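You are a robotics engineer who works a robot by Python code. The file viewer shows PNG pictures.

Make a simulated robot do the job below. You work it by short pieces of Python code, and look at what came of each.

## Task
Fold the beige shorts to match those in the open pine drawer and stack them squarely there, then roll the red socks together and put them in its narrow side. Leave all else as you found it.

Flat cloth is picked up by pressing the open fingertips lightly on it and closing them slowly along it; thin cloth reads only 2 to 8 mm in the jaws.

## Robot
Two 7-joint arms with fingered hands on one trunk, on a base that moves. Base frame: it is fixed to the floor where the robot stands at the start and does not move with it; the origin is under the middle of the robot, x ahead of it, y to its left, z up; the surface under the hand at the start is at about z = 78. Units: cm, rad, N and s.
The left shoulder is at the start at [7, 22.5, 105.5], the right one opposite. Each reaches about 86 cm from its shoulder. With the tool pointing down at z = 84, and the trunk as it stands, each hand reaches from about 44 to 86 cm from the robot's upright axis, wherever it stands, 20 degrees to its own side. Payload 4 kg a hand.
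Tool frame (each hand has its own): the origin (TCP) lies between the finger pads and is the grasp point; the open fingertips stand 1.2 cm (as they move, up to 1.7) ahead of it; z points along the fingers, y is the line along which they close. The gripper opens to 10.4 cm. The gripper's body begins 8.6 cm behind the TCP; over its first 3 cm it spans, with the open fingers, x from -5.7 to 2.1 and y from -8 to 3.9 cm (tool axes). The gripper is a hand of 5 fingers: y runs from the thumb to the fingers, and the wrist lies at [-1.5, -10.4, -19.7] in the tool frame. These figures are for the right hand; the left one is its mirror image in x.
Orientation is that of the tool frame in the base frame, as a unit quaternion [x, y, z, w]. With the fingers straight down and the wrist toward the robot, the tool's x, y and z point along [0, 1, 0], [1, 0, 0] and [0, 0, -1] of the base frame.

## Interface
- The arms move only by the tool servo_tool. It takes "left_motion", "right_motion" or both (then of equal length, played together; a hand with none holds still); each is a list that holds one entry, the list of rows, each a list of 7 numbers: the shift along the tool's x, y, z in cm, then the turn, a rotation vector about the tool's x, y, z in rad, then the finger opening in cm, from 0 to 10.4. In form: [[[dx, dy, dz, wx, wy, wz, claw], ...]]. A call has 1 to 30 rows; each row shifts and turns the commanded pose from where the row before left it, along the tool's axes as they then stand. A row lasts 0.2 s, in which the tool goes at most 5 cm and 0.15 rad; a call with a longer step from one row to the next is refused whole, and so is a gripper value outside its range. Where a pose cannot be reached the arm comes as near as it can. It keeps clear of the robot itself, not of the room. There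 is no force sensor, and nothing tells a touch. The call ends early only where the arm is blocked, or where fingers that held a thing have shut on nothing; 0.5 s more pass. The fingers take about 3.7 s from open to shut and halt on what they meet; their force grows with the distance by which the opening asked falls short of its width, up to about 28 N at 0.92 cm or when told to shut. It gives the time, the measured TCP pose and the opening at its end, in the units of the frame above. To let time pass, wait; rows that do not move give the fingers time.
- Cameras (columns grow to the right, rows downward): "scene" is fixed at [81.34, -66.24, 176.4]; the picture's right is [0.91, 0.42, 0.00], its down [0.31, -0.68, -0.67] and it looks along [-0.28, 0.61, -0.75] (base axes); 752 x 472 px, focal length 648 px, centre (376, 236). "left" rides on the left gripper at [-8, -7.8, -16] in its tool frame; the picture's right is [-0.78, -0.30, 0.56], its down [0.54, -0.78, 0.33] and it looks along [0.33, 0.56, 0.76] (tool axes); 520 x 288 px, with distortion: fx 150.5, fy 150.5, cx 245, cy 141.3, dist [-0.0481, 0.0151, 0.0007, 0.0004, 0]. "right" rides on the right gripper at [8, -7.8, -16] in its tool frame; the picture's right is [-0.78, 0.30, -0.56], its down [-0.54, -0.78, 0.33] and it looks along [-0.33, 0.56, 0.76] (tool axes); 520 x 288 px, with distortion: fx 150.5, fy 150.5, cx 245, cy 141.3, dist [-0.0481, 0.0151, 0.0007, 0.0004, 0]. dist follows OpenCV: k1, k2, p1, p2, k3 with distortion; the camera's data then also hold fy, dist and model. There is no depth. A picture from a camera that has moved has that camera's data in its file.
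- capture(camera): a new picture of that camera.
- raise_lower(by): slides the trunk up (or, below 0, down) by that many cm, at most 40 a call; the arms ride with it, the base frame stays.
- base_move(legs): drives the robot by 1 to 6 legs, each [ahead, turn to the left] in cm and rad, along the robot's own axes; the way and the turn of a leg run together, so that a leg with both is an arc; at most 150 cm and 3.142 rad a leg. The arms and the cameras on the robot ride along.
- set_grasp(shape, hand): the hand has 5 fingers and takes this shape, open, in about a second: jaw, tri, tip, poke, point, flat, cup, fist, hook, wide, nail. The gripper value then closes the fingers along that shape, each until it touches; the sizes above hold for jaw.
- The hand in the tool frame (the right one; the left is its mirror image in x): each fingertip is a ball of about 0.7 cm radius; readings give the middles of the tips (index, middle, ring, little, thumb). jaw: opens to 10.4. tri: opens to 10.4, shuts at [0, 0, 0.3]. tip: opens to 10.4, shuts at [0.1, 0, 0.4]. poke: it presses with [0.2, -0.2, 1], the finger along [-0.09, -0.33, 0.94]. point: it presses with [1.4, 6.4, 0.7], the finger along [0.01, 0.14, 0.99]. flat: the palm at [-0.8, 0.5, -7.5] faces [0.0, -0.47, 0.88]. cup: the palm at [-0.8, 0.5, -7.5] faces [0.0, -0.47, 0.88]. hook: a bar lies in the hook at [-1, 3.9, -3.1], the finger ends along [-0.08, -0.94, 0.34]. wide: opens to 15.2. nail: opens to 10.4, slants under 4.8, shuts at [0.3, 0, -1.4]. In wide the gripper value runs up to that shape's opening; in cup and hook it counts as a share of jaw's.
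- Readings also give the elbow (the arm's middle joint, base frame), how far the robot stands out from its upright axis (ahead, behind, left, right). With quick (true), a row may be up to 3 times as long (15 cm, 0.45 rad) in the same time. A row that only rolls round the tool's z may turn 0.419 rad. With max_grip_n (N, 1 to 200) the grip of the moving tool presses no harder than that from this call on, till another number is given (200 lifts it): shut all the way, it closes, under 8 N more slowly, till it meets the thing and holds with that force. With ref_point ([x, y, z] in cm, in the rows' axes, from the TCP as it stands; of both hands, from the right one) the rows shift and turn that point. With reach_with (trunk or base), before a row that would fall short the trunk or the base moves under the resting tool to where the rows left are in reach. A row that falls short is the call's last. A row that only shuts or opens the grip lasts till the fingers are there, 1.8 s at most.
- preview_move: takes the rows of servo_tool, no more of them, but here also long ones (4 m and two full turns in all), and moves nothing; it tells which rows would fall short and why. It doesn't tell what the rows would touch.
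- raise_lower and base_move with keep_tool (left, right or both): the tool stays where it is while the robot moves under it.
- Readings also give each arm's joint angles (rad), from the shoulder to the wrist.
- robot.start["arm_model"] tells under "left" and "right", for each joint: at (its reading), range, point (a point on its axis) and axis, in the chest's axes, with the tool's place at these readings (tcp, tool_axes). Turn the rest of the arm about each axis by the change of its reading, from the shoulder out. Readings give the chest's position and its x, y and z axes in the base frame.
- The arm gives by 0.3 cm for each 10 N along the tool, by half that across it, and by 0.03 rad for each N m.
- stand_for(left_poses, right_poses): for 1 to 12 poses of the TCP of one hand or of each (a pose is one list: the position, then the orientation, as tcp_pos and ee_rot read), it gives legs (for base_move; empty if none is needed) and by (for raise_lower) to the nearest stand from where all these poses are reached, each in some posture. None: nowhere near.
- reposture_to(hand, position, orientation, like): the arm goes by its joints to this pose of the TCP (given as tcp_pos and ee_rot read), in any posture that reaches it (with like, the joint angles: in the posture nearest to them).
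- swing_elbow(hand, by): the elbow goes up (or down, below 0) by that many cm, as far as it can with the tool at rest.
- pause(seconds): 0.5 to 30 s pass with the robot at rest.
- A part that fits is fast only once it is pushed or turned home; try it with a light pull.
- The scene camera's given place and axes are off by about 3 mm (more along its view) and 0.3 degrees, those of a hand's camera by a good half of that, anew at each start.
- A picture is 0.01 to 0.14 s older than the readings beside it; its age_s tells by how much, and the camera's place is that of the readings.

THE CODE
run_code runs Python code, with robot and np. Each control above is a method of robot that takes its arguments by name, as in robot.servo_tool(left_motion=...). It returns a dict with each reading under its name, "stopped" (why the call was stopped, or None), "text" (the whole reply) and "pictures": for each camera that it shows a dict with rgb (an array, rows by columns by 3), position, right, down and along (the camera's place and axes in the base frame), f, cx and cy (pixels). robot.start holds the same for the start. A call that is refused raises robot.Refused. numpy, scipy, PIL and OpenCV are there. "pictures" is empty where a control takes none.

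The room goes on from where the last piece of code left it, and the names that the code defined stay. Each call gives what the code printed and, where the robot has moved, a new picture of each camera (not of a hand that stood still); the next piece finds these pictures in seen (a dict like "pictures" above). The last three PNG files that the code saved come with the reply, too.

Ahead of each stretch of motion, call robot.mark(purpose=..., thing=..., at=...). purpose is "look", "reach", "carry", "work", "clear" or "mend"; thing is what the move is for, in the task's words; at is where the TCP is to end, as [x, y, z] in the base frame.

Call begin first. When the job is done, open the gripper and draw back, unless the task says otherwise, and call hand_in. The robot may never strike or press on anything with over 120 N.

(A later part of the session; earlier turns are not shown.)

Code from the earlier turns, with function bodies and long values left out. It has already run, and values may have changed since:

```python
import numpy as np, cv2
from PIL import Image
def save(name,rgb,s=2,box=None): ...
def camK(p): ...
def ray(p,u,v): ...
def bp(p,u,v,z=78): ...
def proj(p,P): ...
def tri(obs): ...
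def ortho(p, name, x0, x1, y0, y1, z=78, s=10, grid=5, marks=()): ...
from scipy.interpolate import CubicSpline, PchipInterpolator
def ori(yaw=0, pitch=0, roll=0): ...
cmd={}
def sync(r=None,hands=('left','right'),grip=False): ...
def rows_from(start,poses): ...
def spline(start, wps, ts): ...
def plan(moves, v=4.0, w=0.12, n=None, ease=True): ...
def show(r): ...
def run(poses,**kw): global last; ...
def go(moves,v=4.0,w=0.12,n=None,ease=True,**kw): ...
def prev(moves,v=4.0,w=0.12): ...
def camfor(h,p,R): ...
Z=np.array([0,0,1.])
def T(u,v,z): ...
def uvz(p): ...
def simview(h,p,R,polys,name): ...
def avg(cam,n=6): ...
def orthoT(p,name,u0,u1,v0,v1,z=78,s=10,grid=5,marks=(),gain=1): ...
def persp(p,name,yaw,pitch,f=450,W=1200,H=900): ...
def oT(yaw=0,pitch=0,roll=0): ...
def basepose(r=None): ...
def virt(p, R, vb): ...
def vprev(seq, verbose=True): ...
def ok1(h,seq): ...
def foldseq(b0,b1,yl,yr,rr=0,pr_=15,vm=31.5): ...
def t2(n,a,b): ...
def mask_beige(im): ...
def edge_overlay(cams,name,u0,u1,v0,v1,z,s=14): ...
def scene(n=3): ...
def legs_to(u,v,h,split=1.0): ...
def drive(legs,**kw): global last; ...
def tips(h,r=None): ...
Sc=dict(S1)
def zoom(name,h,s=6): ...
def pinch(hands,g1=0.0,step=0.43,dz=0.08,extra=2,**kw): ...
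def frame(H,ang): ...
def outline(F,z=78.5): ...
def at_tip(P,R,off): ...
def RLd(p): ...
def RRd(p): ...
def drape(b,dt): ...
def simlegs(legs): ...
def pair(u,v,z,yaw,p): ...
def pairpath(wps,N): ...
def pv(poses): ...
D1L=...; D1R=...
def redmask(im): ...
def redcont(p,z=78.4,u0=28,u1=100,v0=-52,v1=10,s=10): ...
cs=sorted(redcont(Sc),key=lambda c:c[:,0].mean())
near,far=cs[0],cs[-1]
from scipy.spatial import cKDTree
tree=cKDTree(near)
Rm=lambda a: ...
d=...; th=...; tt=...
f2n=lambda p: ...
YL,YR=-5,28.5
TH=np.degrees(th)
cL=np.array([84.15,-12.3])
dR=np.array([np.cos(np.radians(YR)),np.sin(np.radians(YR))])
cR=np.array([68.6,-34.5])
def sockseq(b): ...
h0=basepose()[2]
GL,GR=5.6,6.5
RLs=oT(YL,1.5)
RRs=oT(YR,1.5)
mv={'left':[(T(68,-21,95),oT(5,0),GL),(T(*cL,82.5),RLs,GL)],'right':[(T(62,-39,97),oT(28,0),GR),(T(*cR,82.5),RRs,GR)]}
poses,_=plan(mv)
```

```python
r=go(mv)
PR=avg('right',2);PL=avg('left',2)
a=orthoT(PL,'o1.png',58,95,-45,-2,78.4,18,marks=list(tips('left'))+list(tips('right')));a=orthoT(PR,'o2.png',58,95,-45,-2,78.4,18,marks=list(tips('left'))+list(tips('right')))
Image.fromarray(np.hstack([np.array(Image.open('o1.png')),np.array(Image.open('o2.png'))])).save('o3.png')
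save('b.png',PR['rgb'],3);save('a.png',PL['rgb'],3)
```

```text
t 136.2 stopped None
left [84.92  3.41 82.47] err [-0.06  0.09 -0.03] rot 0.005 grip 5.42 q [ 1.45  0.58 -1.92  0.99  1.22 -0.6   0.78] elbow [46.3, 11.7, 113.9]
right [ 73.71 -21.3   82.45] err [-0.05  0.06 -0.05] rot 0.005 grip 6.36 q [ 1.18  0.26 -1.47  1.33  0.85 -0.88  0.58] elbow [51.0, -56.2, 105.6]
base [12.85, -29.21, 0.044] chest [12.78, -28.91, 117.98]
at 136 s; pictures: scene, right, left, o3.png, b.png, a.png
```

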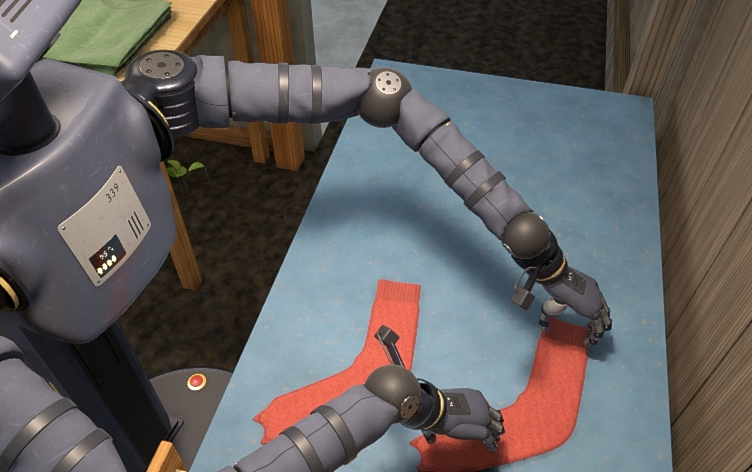

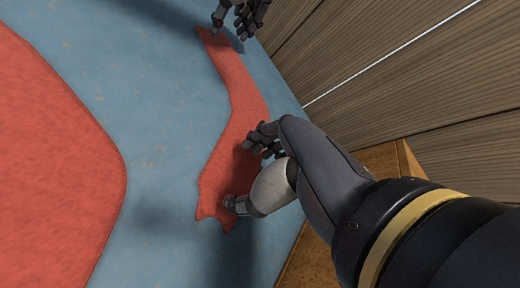

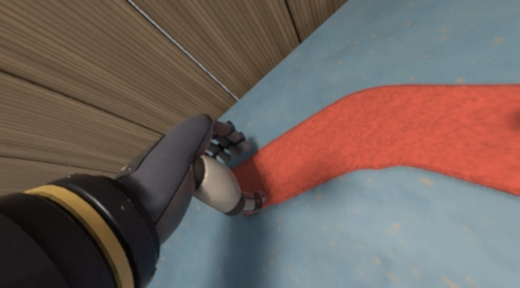

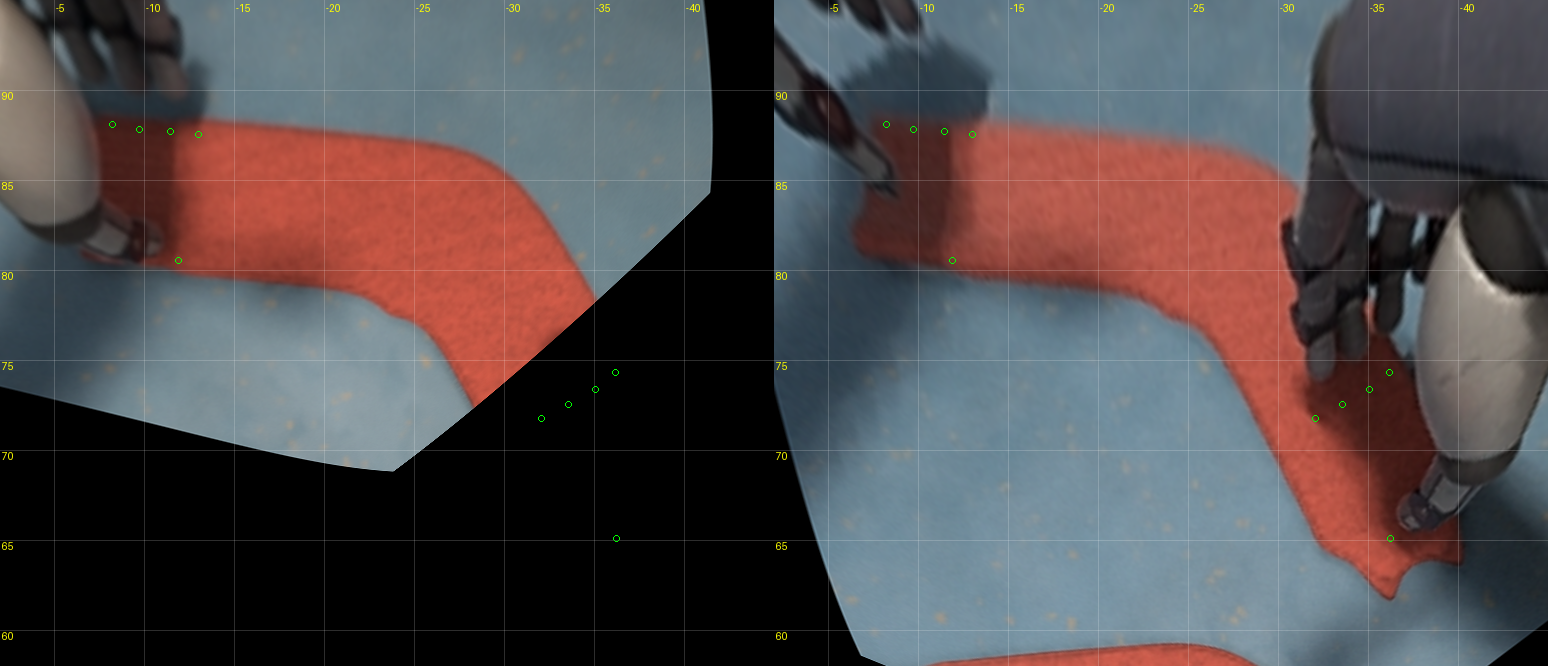

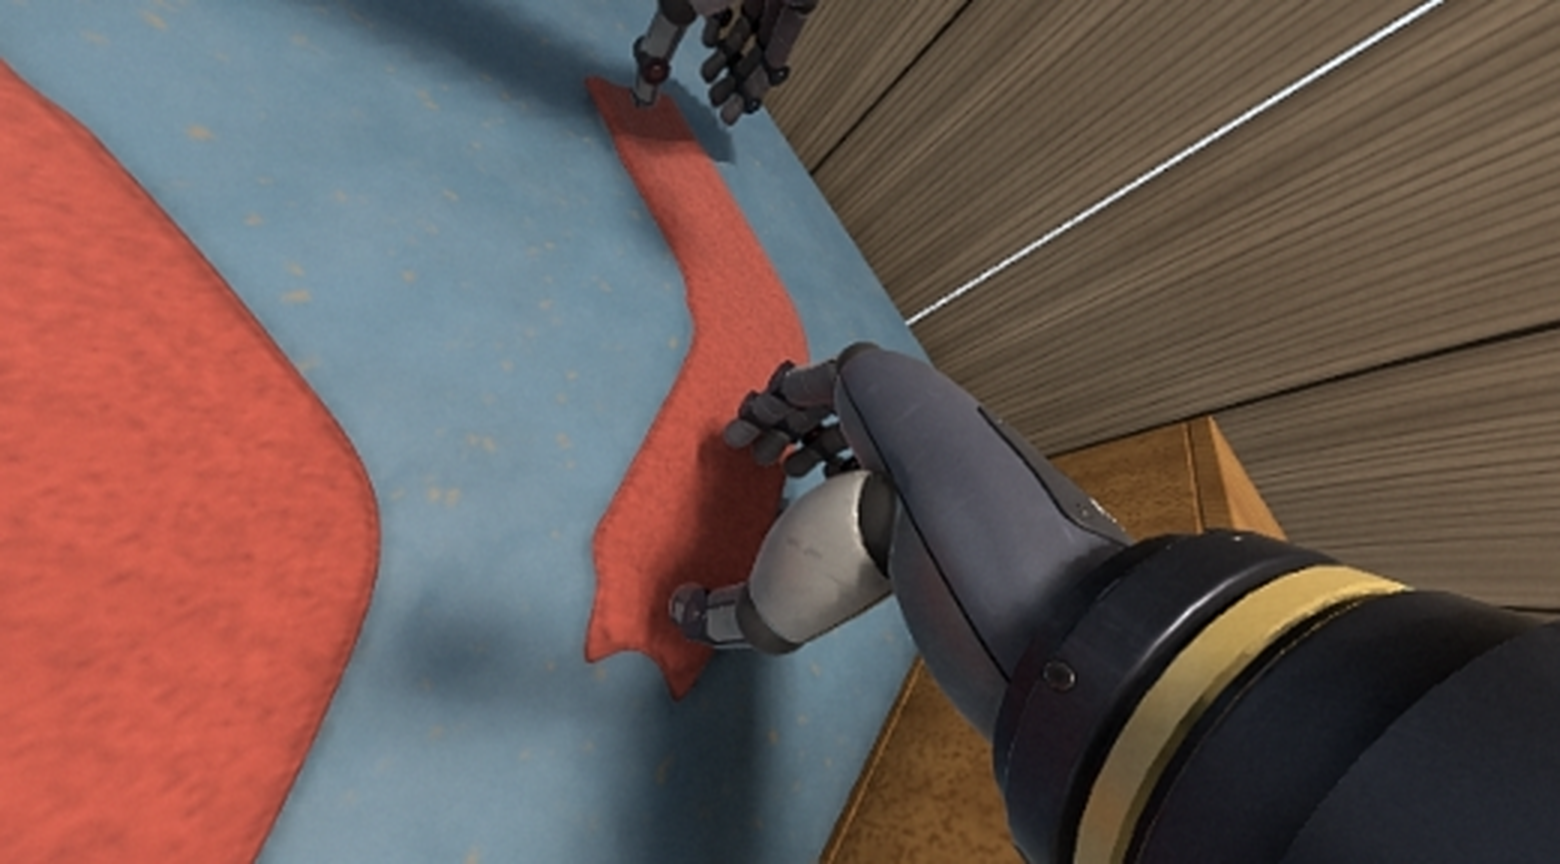

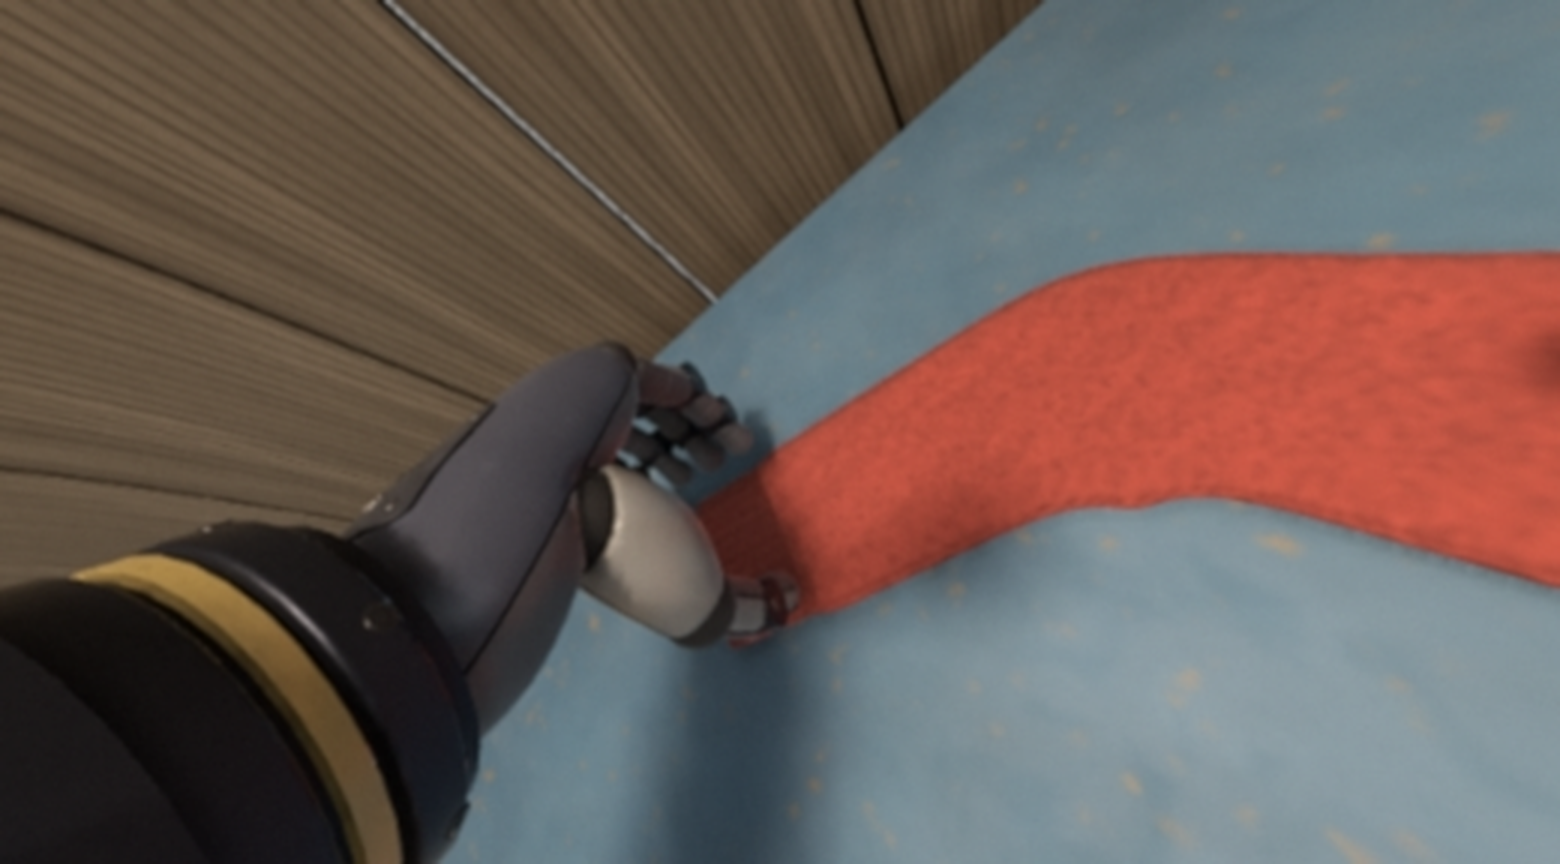

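```python
zc=79.25;n=15
poses={'left':[],'right':[]}
for z in(81.6,80.5,79.7,zc,zc):
    poses['left'].append((T(*cL,z),RLs,GL));poses['right'].append((T(*cR,z),RRs,GR))
for i in range(n+2):
    s=min(1,(i+1)/n)
    poses['left'].append((T(*cL,zc),RLs,GL*(1-s)));poses['right'].append((T(*(cR+2.9*s*dR),zc),RRs,GR*(1-s)))
robot.mark(purpose='reach',thing='red socks',at=list(T(*cL,zc)))
r=run(poses)
print(tips('left'));print(tips('right'))
PR=zoom('b.png','right');PL=zoom('a.png','left');S=scene(2);save('c.png',S['rgb'],5,(400,270,640,472))
```

```text
t 141.0 stopped None
left [84.89  3.33 79.35] err [-0.09  0.01  0.1 ] rot 0.003 grip 0.53 q [ 1.4   0.55 -1.95  0.92  1.23 -0.54  0.78] elbow [46.7, 10.6, 112.2]
right [ 75.85 -19.52  79.31] err [-0.16  0.01  0.06] rot 0.003 grip 0.91 q [ 1.15  0.15 -1.49  1.12  0.88 -0.79  0.5 ] elbow [51.0, -52.7, 104.6]
base [12.86, -29.21, 0.044] chest [12.7, -28.92, 117.86]
[[ 85.29 -13.05  79.03]
 [ 85.11 -11.14  79.13]
 [ 84.87  -9.51  79.36]
 [ 85.17  -8.02  80.57]
 [ 84.06 -12.4   79.46]]
[[ 72.08 -32.05  78.98]
 [ 72.76 -33.43  78.93]
 [ 72.96 -35.06  79.35]
 [ 73.86 -36.27  80.54]
 [ 70.97 -32.93  79.33]]
at 141 s; pictures: scene, right, left, b.png, a.png, c.png
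```

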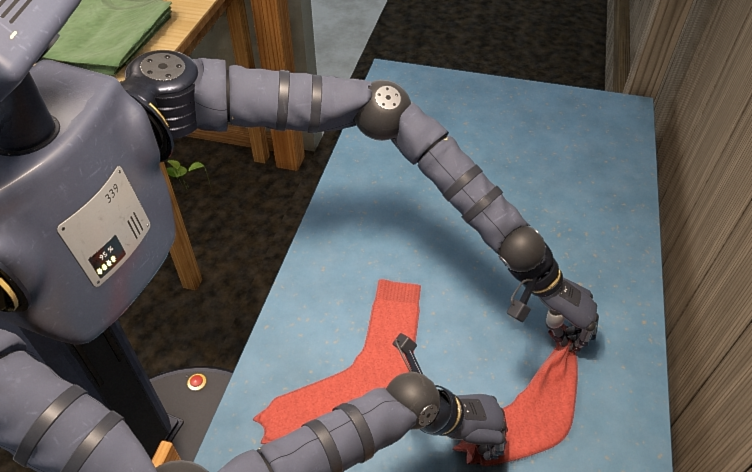

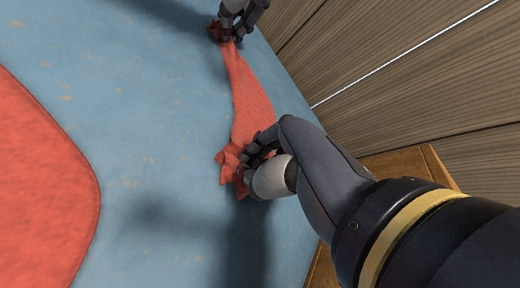

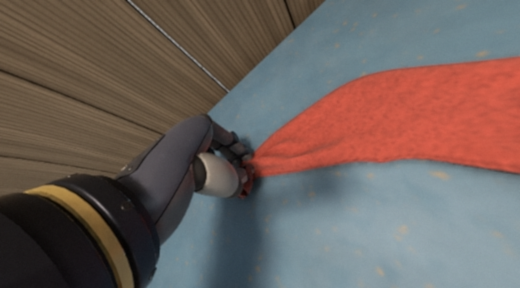

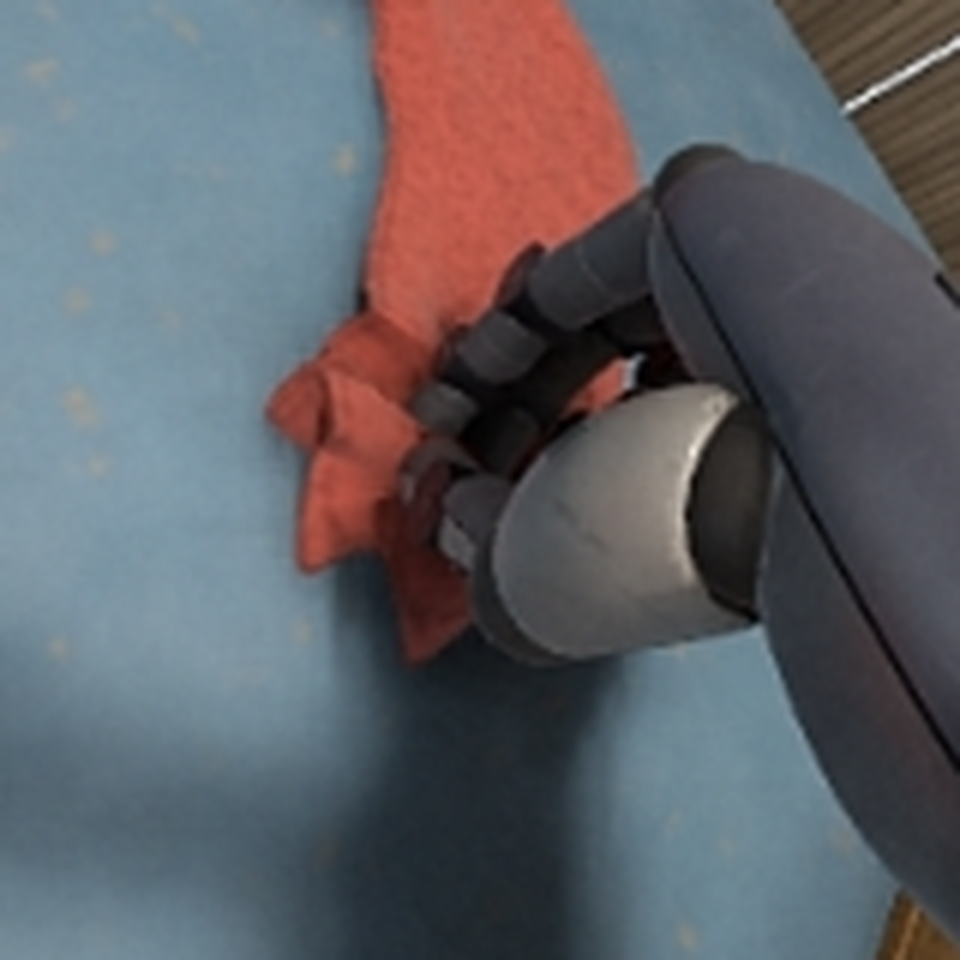

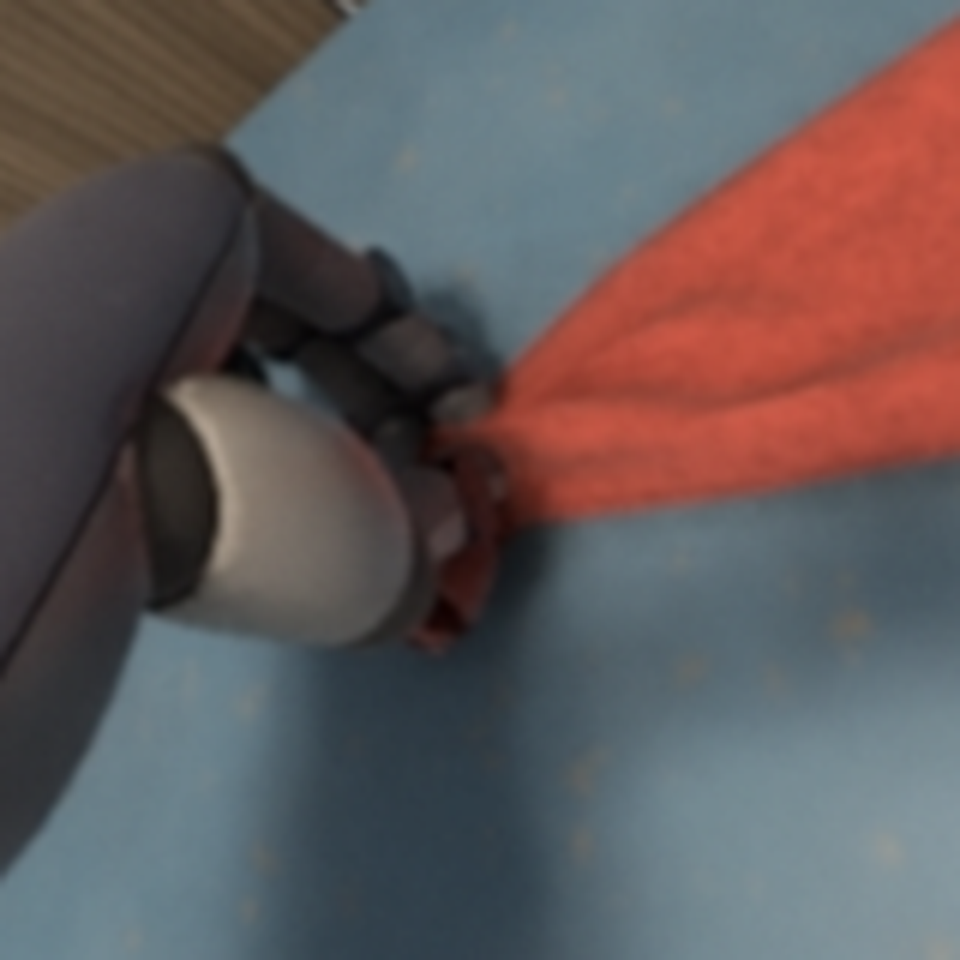

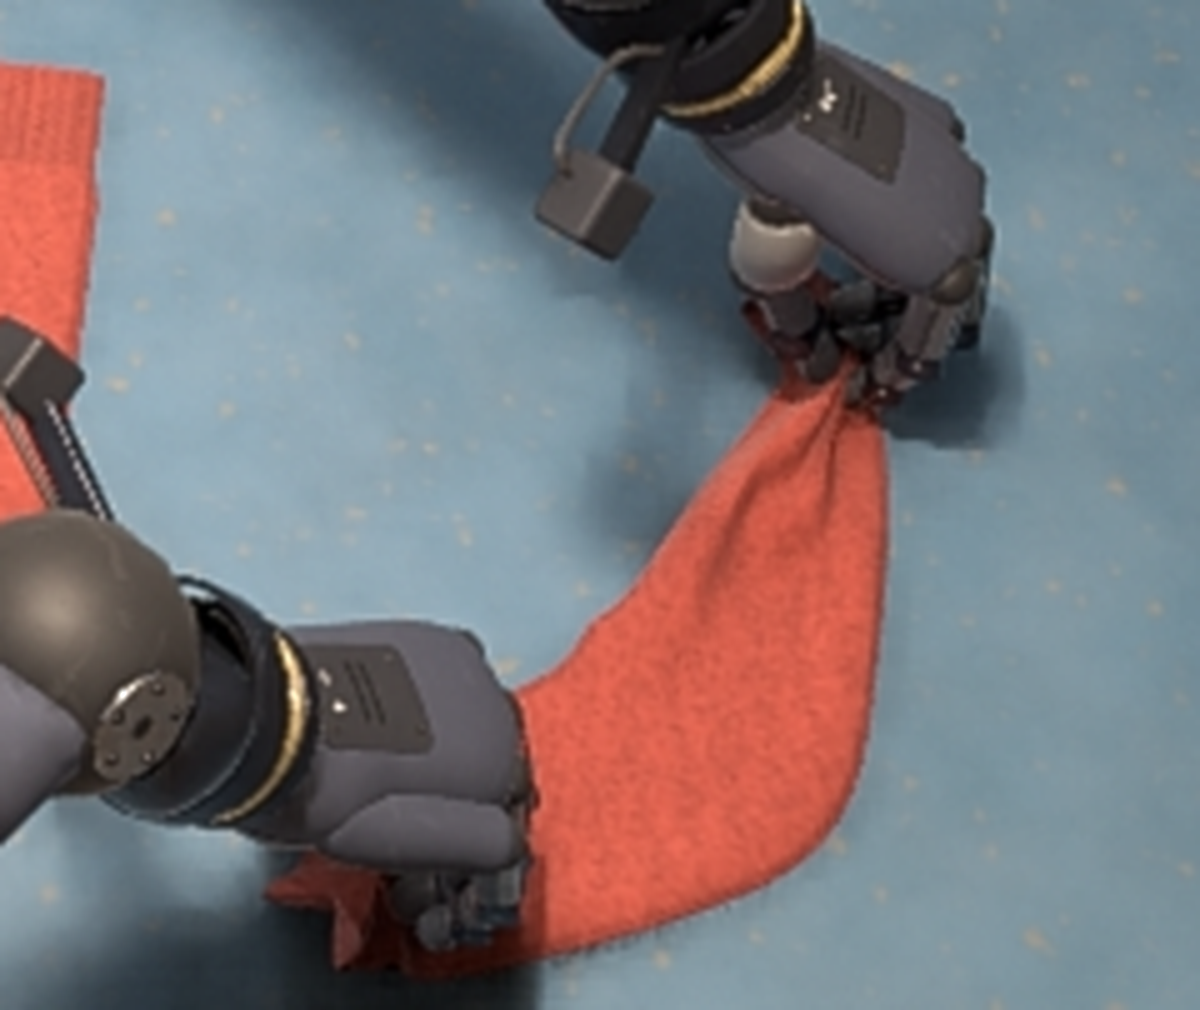

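```python
cR2=cR+2.9*dR;mid0=(cL+cR2)/2;mid1=f2n(mid0);nrm=np.array([0.94,-0.35])
def spair(mid,z,rot,gl=0,gr=0):
    Q=Rm(np.radians(rot));a=mid+Q@(cL-mid0);b=mid+Q@(cR2-mid0)
    return {'left':(T(*a,z),oT(YL+rot,1.5),gl),'right':(T(*b,z),oT(YR+rot,1.5),gr)}
W=np.array([(*mid0,zc,0),(*(mid0+[-3,0.3]),84.5,1),(*(mid0+[-10,1]),88,4),(*(mid1+8*nrm),87.5,TH-1),(*(mid1+2.5*nrm),84,TH),(*mid1,79.9,TH)])
L=np.r_[0,np.cumsum(np.linalg.norm(np.diff(W[:,:3],axis=0),axis=1))];f=PchipInterpolator(L/L[-1],W,axis=0)
N=20;vel=np.ones(N);vel[[0,-1]]=0.35;vel[[1,-2]]=0.6;vel[-3]=0.8;s=np.cumsum(vel)/vel.sum()
ps_=[spair(f(t)[:2],f(t)[2],f(t)[3]) for t in s];poses={h:[p[h] for p in ps_] for h in('left','right')}
if pv(poses):
    robot.mark(purpose='carry',thing='red socks',at=list(poses['left'][-1][0]))
    r=run(poses)
    PR=avg('right',2);PL=avg('left',2);S=scene(2)
    orthoT(PL,'o1.png',30,70,-48,0,78.5,16,marks=list(near[::25]));orthoT(PR,'o2.png',30,70,-48,0,78.5,16,marks=list(near[::25]))
    Image.fromarray(np.hstack([np.array(Image.open('o1.png')),np.array(Image.open('o2.png'))])).save('o3.png')
    save('b.png',PR['rgb'],3);save('c.png',S['rgb'],5,(230,250,470,472))
```

```text
every row is in reach
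t 145.7 stopped None
left [54.57 -0.48 79.84] err [-0.08  0.11 -0.06] rot 0.007 grip 0.34 q [ 1.41  1.1  -2.12  2.25  0.31 -1.19  1.86] elbow [33.6, 23.2, 114.2]
right [ 50.17 -24.72  79.9 ] err [-0.11  0.02  0.  ] rot 0.004 grip 0.29 q [ 0.97  0.54 -1.62  2.13  0.43 -1.09  0.92] elbow [45.6, -65.1, 101.1]
base [12.86, -29.21, 0.044] chest [12.77, -28.91, 117.84]
at 146 s; pictures: scene, right, left, o3.png, b.png, c.png
```

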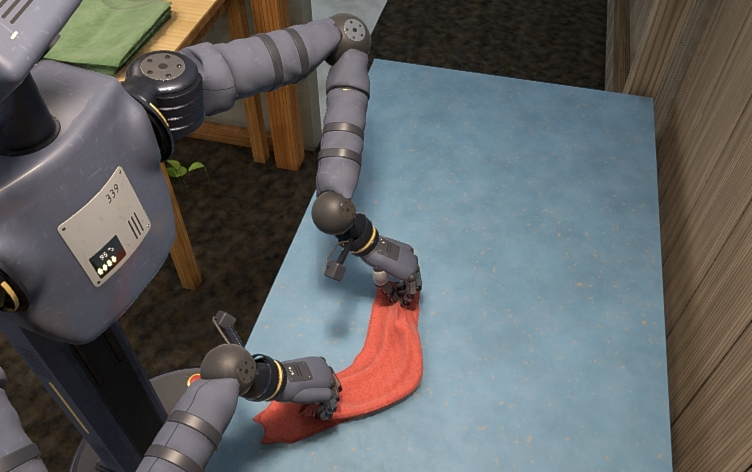

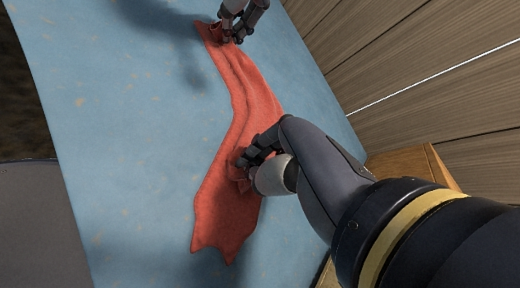

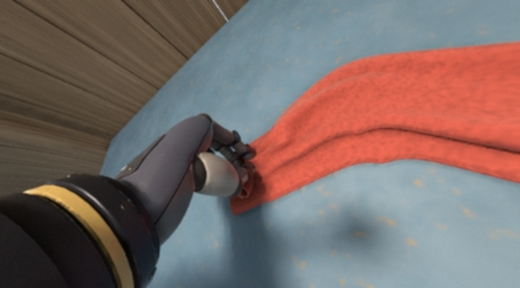

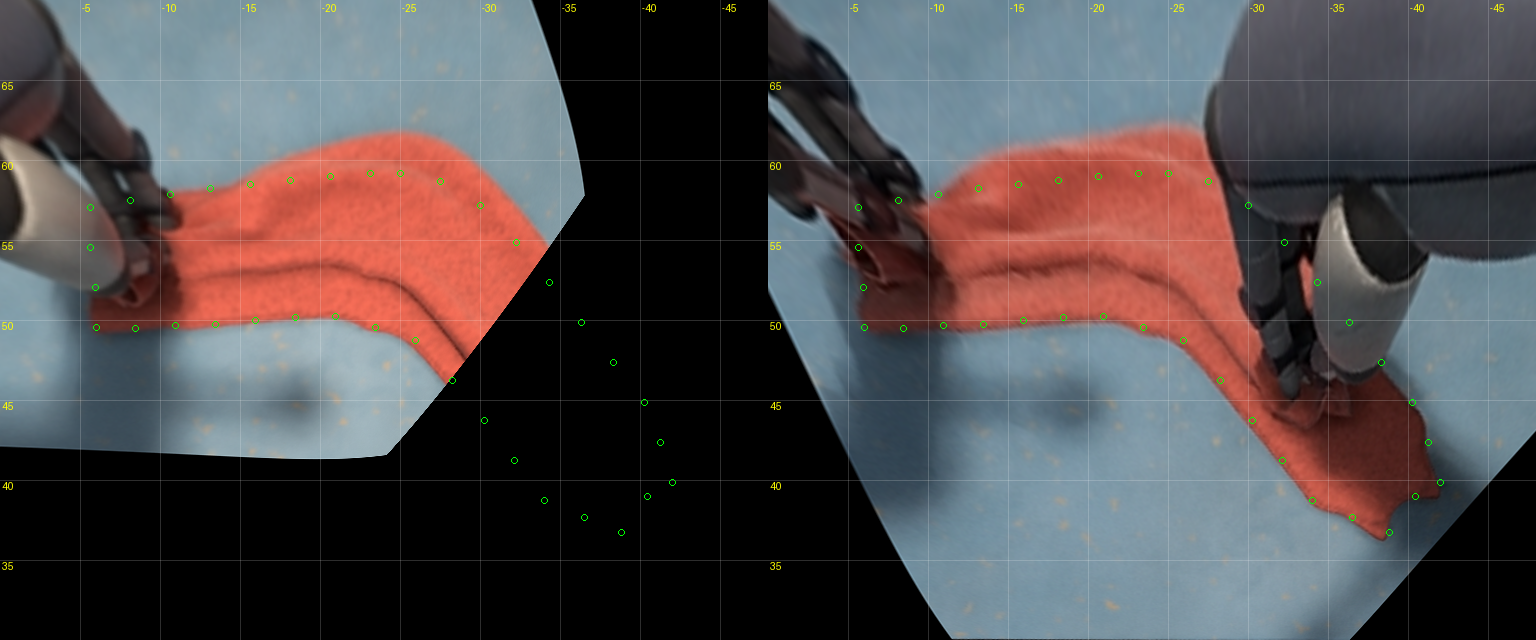

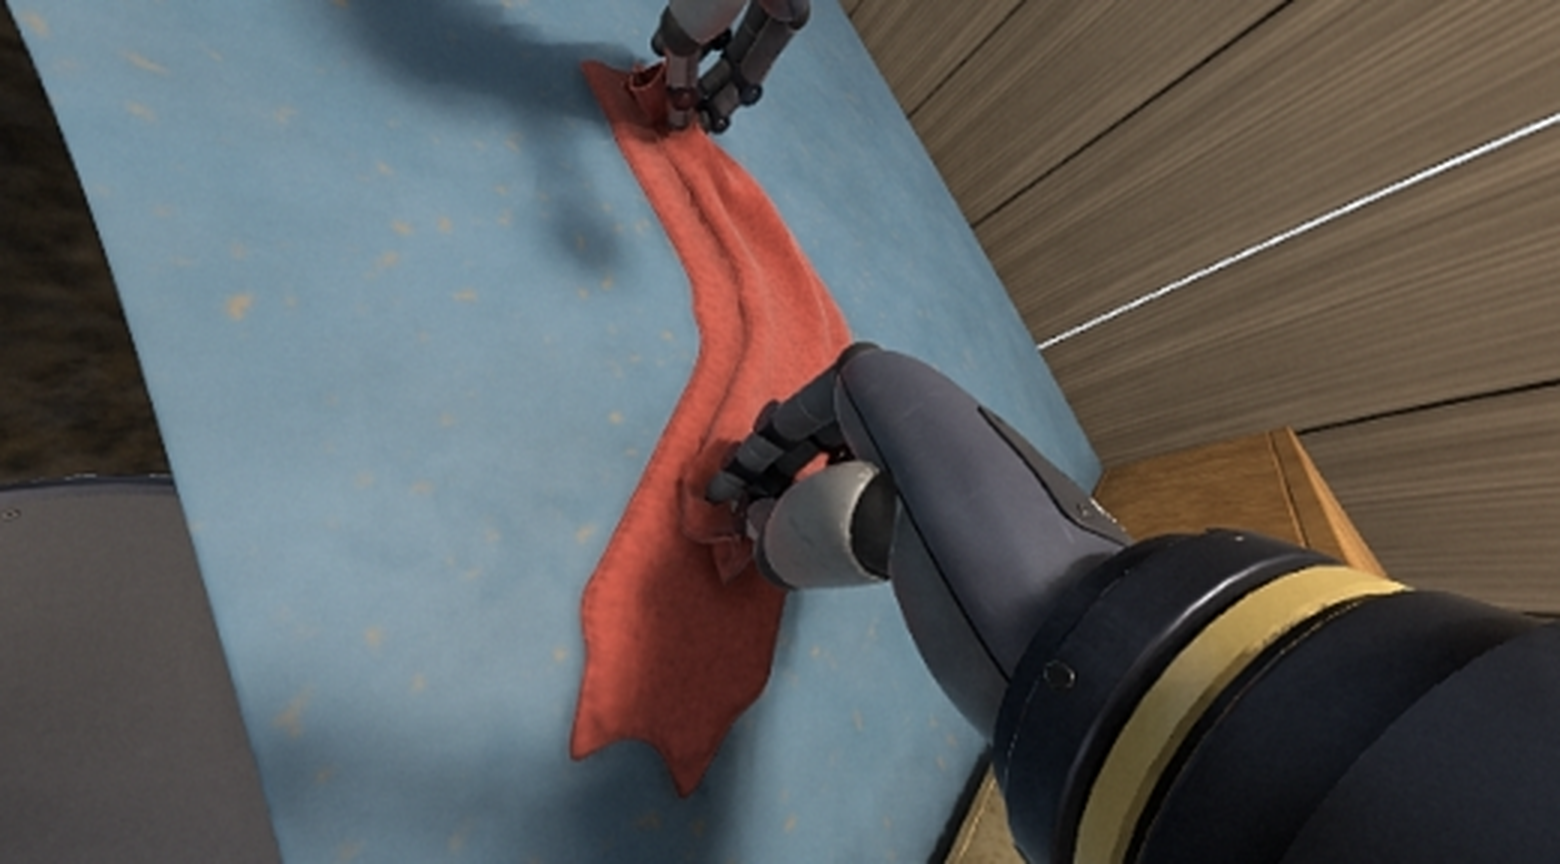

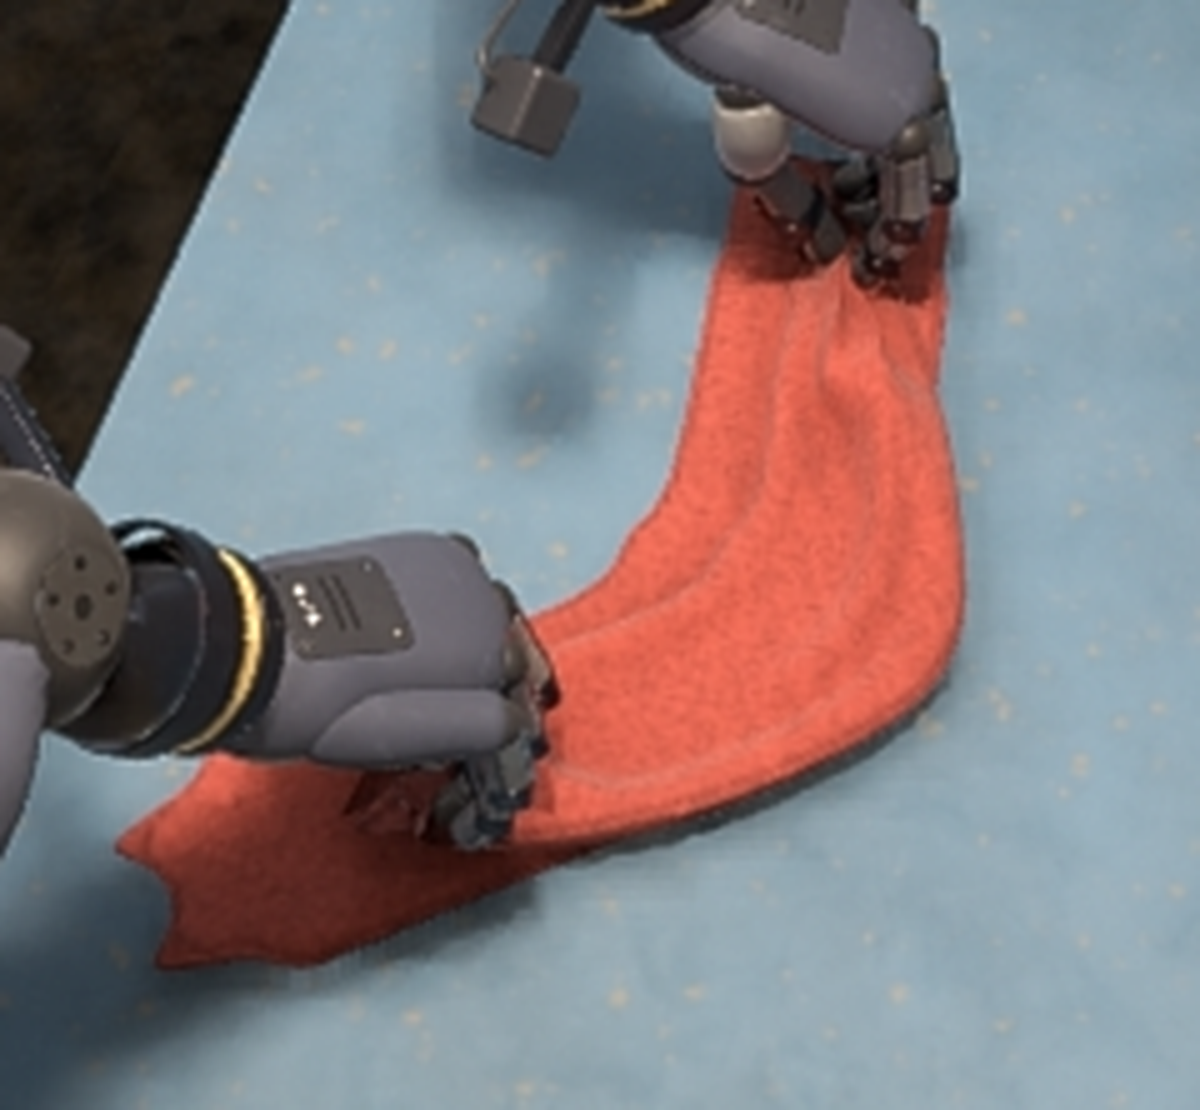

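```python
l=uvz(cmd['left'][0]);r_=uvz(cmd['right'][0]);RL1=cmd['left'][1];RR1=cmd['right'][1]
l2=np.array([52.2,-9.2,79.9]);r2=np.array([42.2,-35.3,79.9])
mv={'left':[(T(*((l+l2)/2+[-0.6,0,2.2])),RL1,0),(T(*l2),RL1,0)],'right':[(T(*((r_+r2)/2+[-0.6,0,2.2])),RR1,0),(T(*r2),RR1,0)]}
robot.mark(purpose='carry',thing='red socks',at=list(T(*l2)))
r=go(mv,v=1.0)
PR=avg('right',2);PL=avg('left',2);S=scene(2)
orthoT(PL,'o1.png',30,70,-48,0,78.5,16,marks=list(near[::25]));orthoT(PR,'o2.png',30,70,-48,0,78.5,16,marks=list(near[::25]))
Image.fromarray(np.hstack([np.array(Image.open('o1.png')),np.array(Image.open('o2.png'))])).save('o3.png')
save('c.png',S['rgb'],5,(230,250,470,472))
```

```text
t 147.6 stopped None
left [52.88  0.61 79.92] err [-0.12  0.1   0.02] rot 0.007 grip 0.34 q [ 1.39  1.17 -2.12  2.29  0.27 -1.18  1.84] elbow [31.5, 24.2, 114.3]
right [ 47.84 -27.03  79.84] err [-0.11 -0.05 -0.06] rot 0.003 grip 0.31 q [ 0.94  0.61 -1.65  2.23  0.37 -1.11  0.94] elbow [44.1, -67.4, 101.2]
base [12.86, -29.21, 0.044] chest [12.76, -28.91, 117.9]
at 148 s; pictures: scene, right, left, o2.png, o3.png, c.png
```

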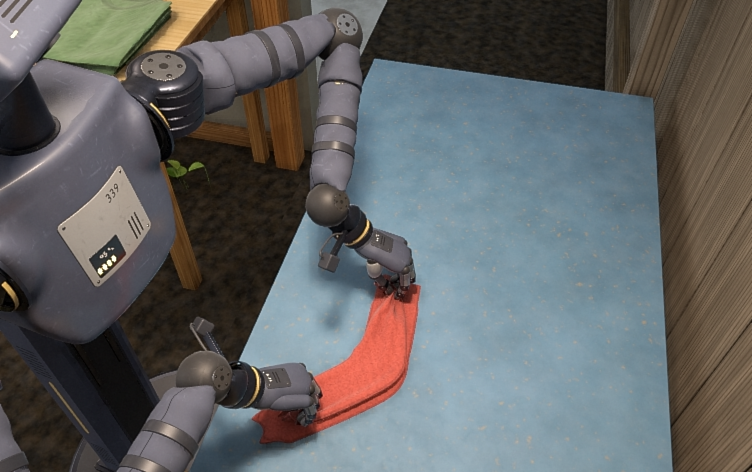

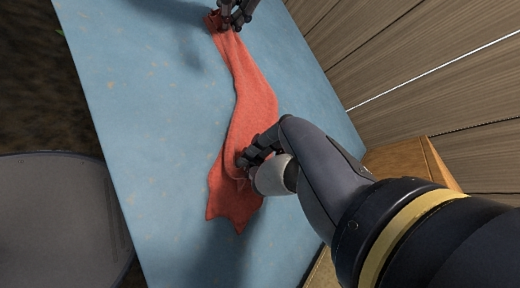

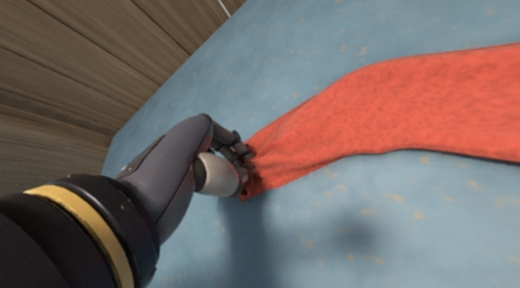

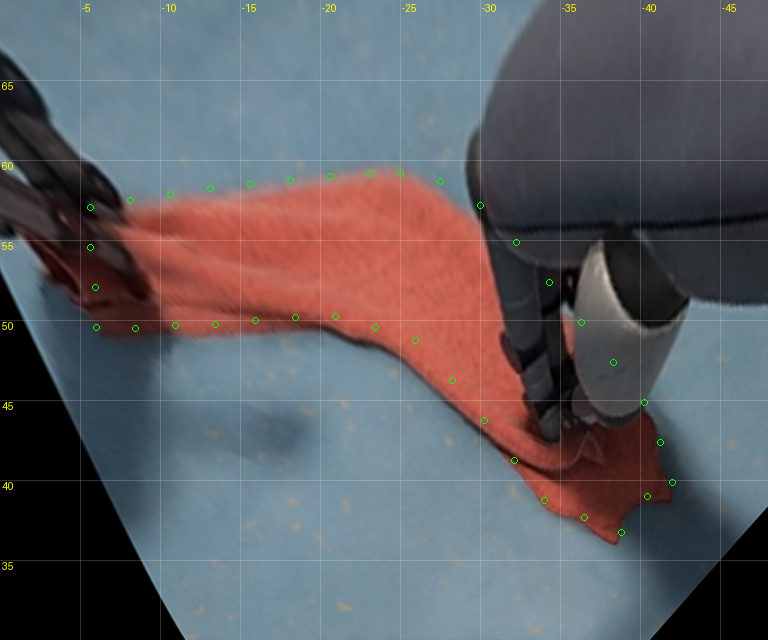

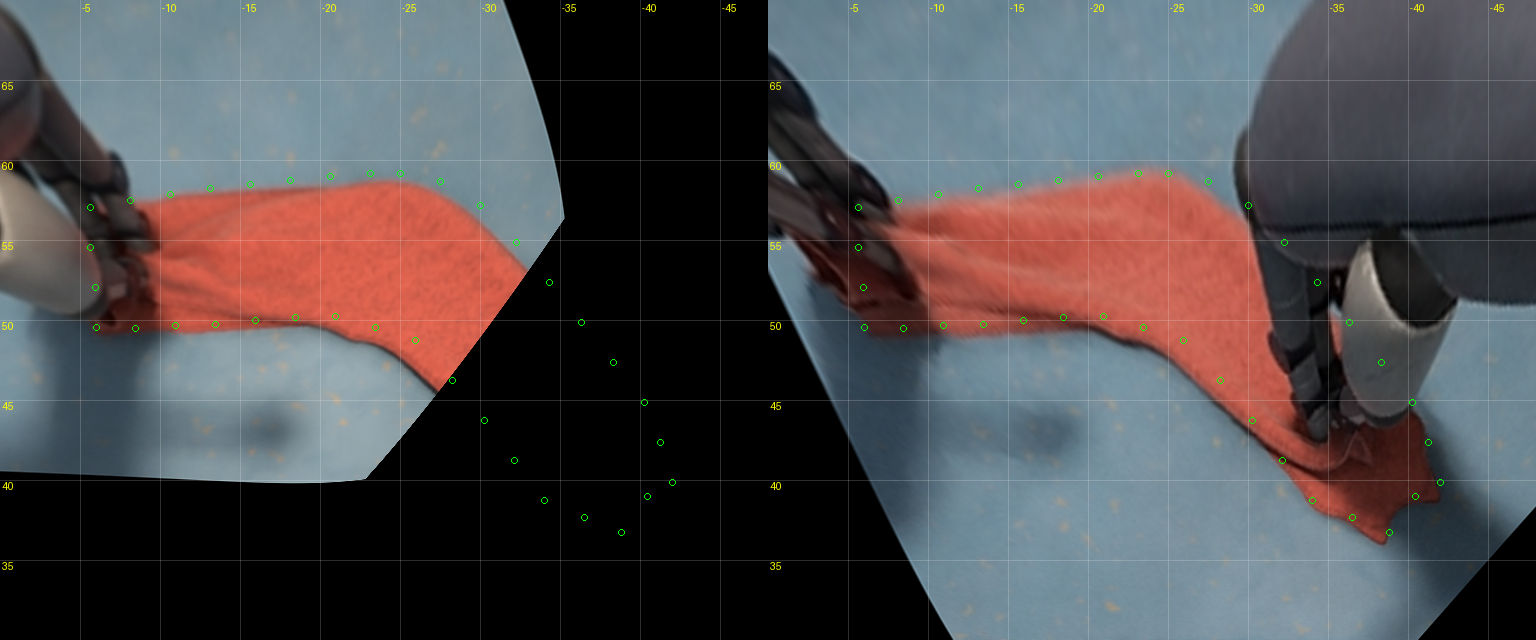

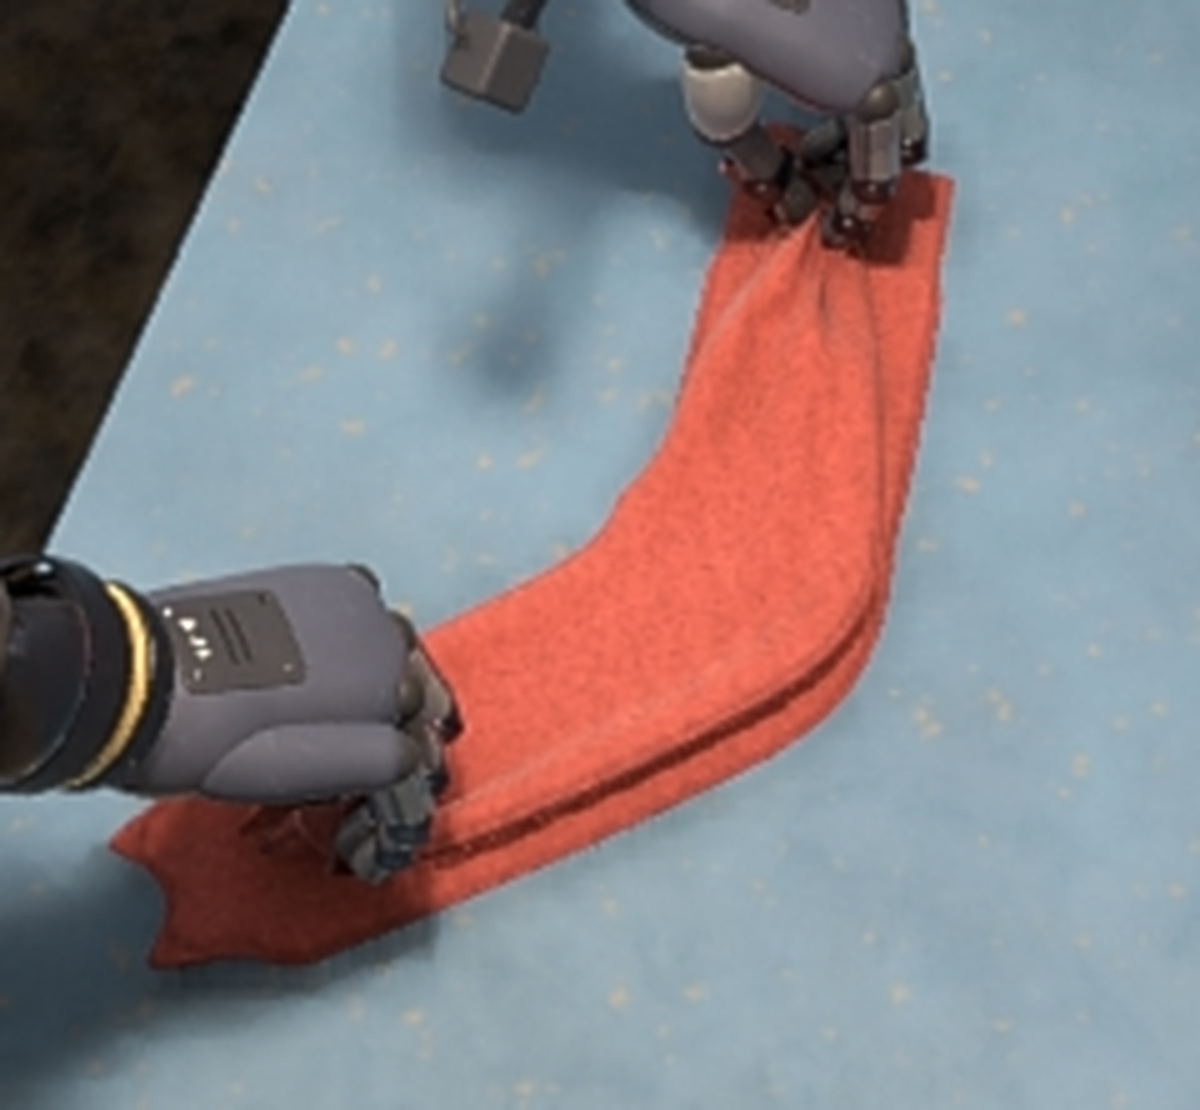

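```python
l=uvz(cmd['left'][0]);r_=uvz(cmd['right'][0]);dF=np.array([np.cos(np.radians(39.7)),np.sin(np.radians(39.7)),0])
l3=np.array([53.3,-10.2,79.65]);r3=np.array([42.9,-35.4,79.65]);n=13
poses={'left':[(T(*(l+(l3-l)*s)),RL1,0) for s in(0.5,1)],'right':[(T(*(r_+(r3-r_)*s)),RR1,0) for s in(0.5,1)]}
for i in range(n):
    s=(i+1)/n
    poses['left'].append((T(*l3),RL1,5.6*s));poses['right'].append((T(*(r3-2.2*s*dF)),RR1,5.6*s))
robot.mark(purpose='clear',thing='red socks',at=list(T(*l3)))
r=run(poses)
mv={'left':[(cmd['left'][0]+3*Z,RL1,5.6),(T(53,-5,87),oT(-35,5),5.6),(T(53.3,-3,85),oT(-85,10),5.6)],
    'right':[(cmd['right'][0]+4*Z,RR1,5.6),(T(44,-41,97),oT(20,0),5.6),(T(48,-52,102),oT(10,5),5.6)]}
r=prev(mv)
if 'fall short' not in r['text']:
    robot.mark(purpose='reach',thing='red socks',at=list(mv['left'][-1][0]))
    r=go(mv)
PR=avg('right',2);PL=avg('left',2);S=scene(2)
orthoT(S,'o1.png',30,70,-48,2,78.5,16,marks=list(near[::25]),gain=1.3);orthoT(PL,'o2.png',30,70,-48,2,78.5,16,marks=list(near[::25]),gain=1.3)
Image.fromarray(np.hstack([np.array(Image.open('o1.png')),np.array(Image.open('o2.png'))])).save('o3.png')
save('c.png',S['rgb'],5,(230,250,470,472));save('a.png',PL['rgb'],3)
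```

```text
t 151.3 stopped None
left [54.18 -0.22 79.63] err [-0.09  0.05 -0.02] rot 0.007 grip 5.45 q [ 1.4   1.11 -2.13  2.25  0.29 -1.19  1.86] elbow [33.2, 23.4, 114.2]
right [ 47.12 -28.65  79.53] err [-0.13 -0.01 -0.12] rot 0.004 grip 5.47 q [ 0.92  0.67 -1.65  2.26  0.34 -1.09  0.94] elbow [43.0, -69.0, 101.3]
base [12.86, -29.21, 0.044] chest [12.77, -28.92, 117.94]
17 every row is in reach
left fingertips at the last pose, as now bent (base frame): [[53.3, 3.3, 85.2], [54.9, 3.7, 85.2], [56.6, 4.2, 85.6], [58.0, 4.6, 86.8], [52.0, 10.2, 84.1]]
right fingertips at the last pose, as now bent (base frame): [[59.7, -40.5, 101.8], [60.3, -42.1, 101.8], [60.9, -43.7, 102.2], [61.6, -45.0, 103.4], [53.4, -43.5, 101.3]]
t 155.2 stopped None
left [52.92  6.78 84.96] err [-0.03 -0.03 -0.04] rot 0.006 grip 5.45 q [ 1.54  1.43 -2.02  1.74  2.45 -0.85 -1.58] elbow [23.8, 26.5, 116.8]
right [ 56.65 -42.31 101.94] err [-0.06  0.02 -0.06] rot 0.005 grip 5.5 q [ 1.29  1.03 -1.15  2.45  0.99 -1.43  1.05] elbow [40.0, -77.6, 113.6]
base [12.85, -29.21, 0.044] chest [12.78, -28.92, 117.89]
at 155 s; pictures: scene, right, left, o3.png, c.png, a.png
```

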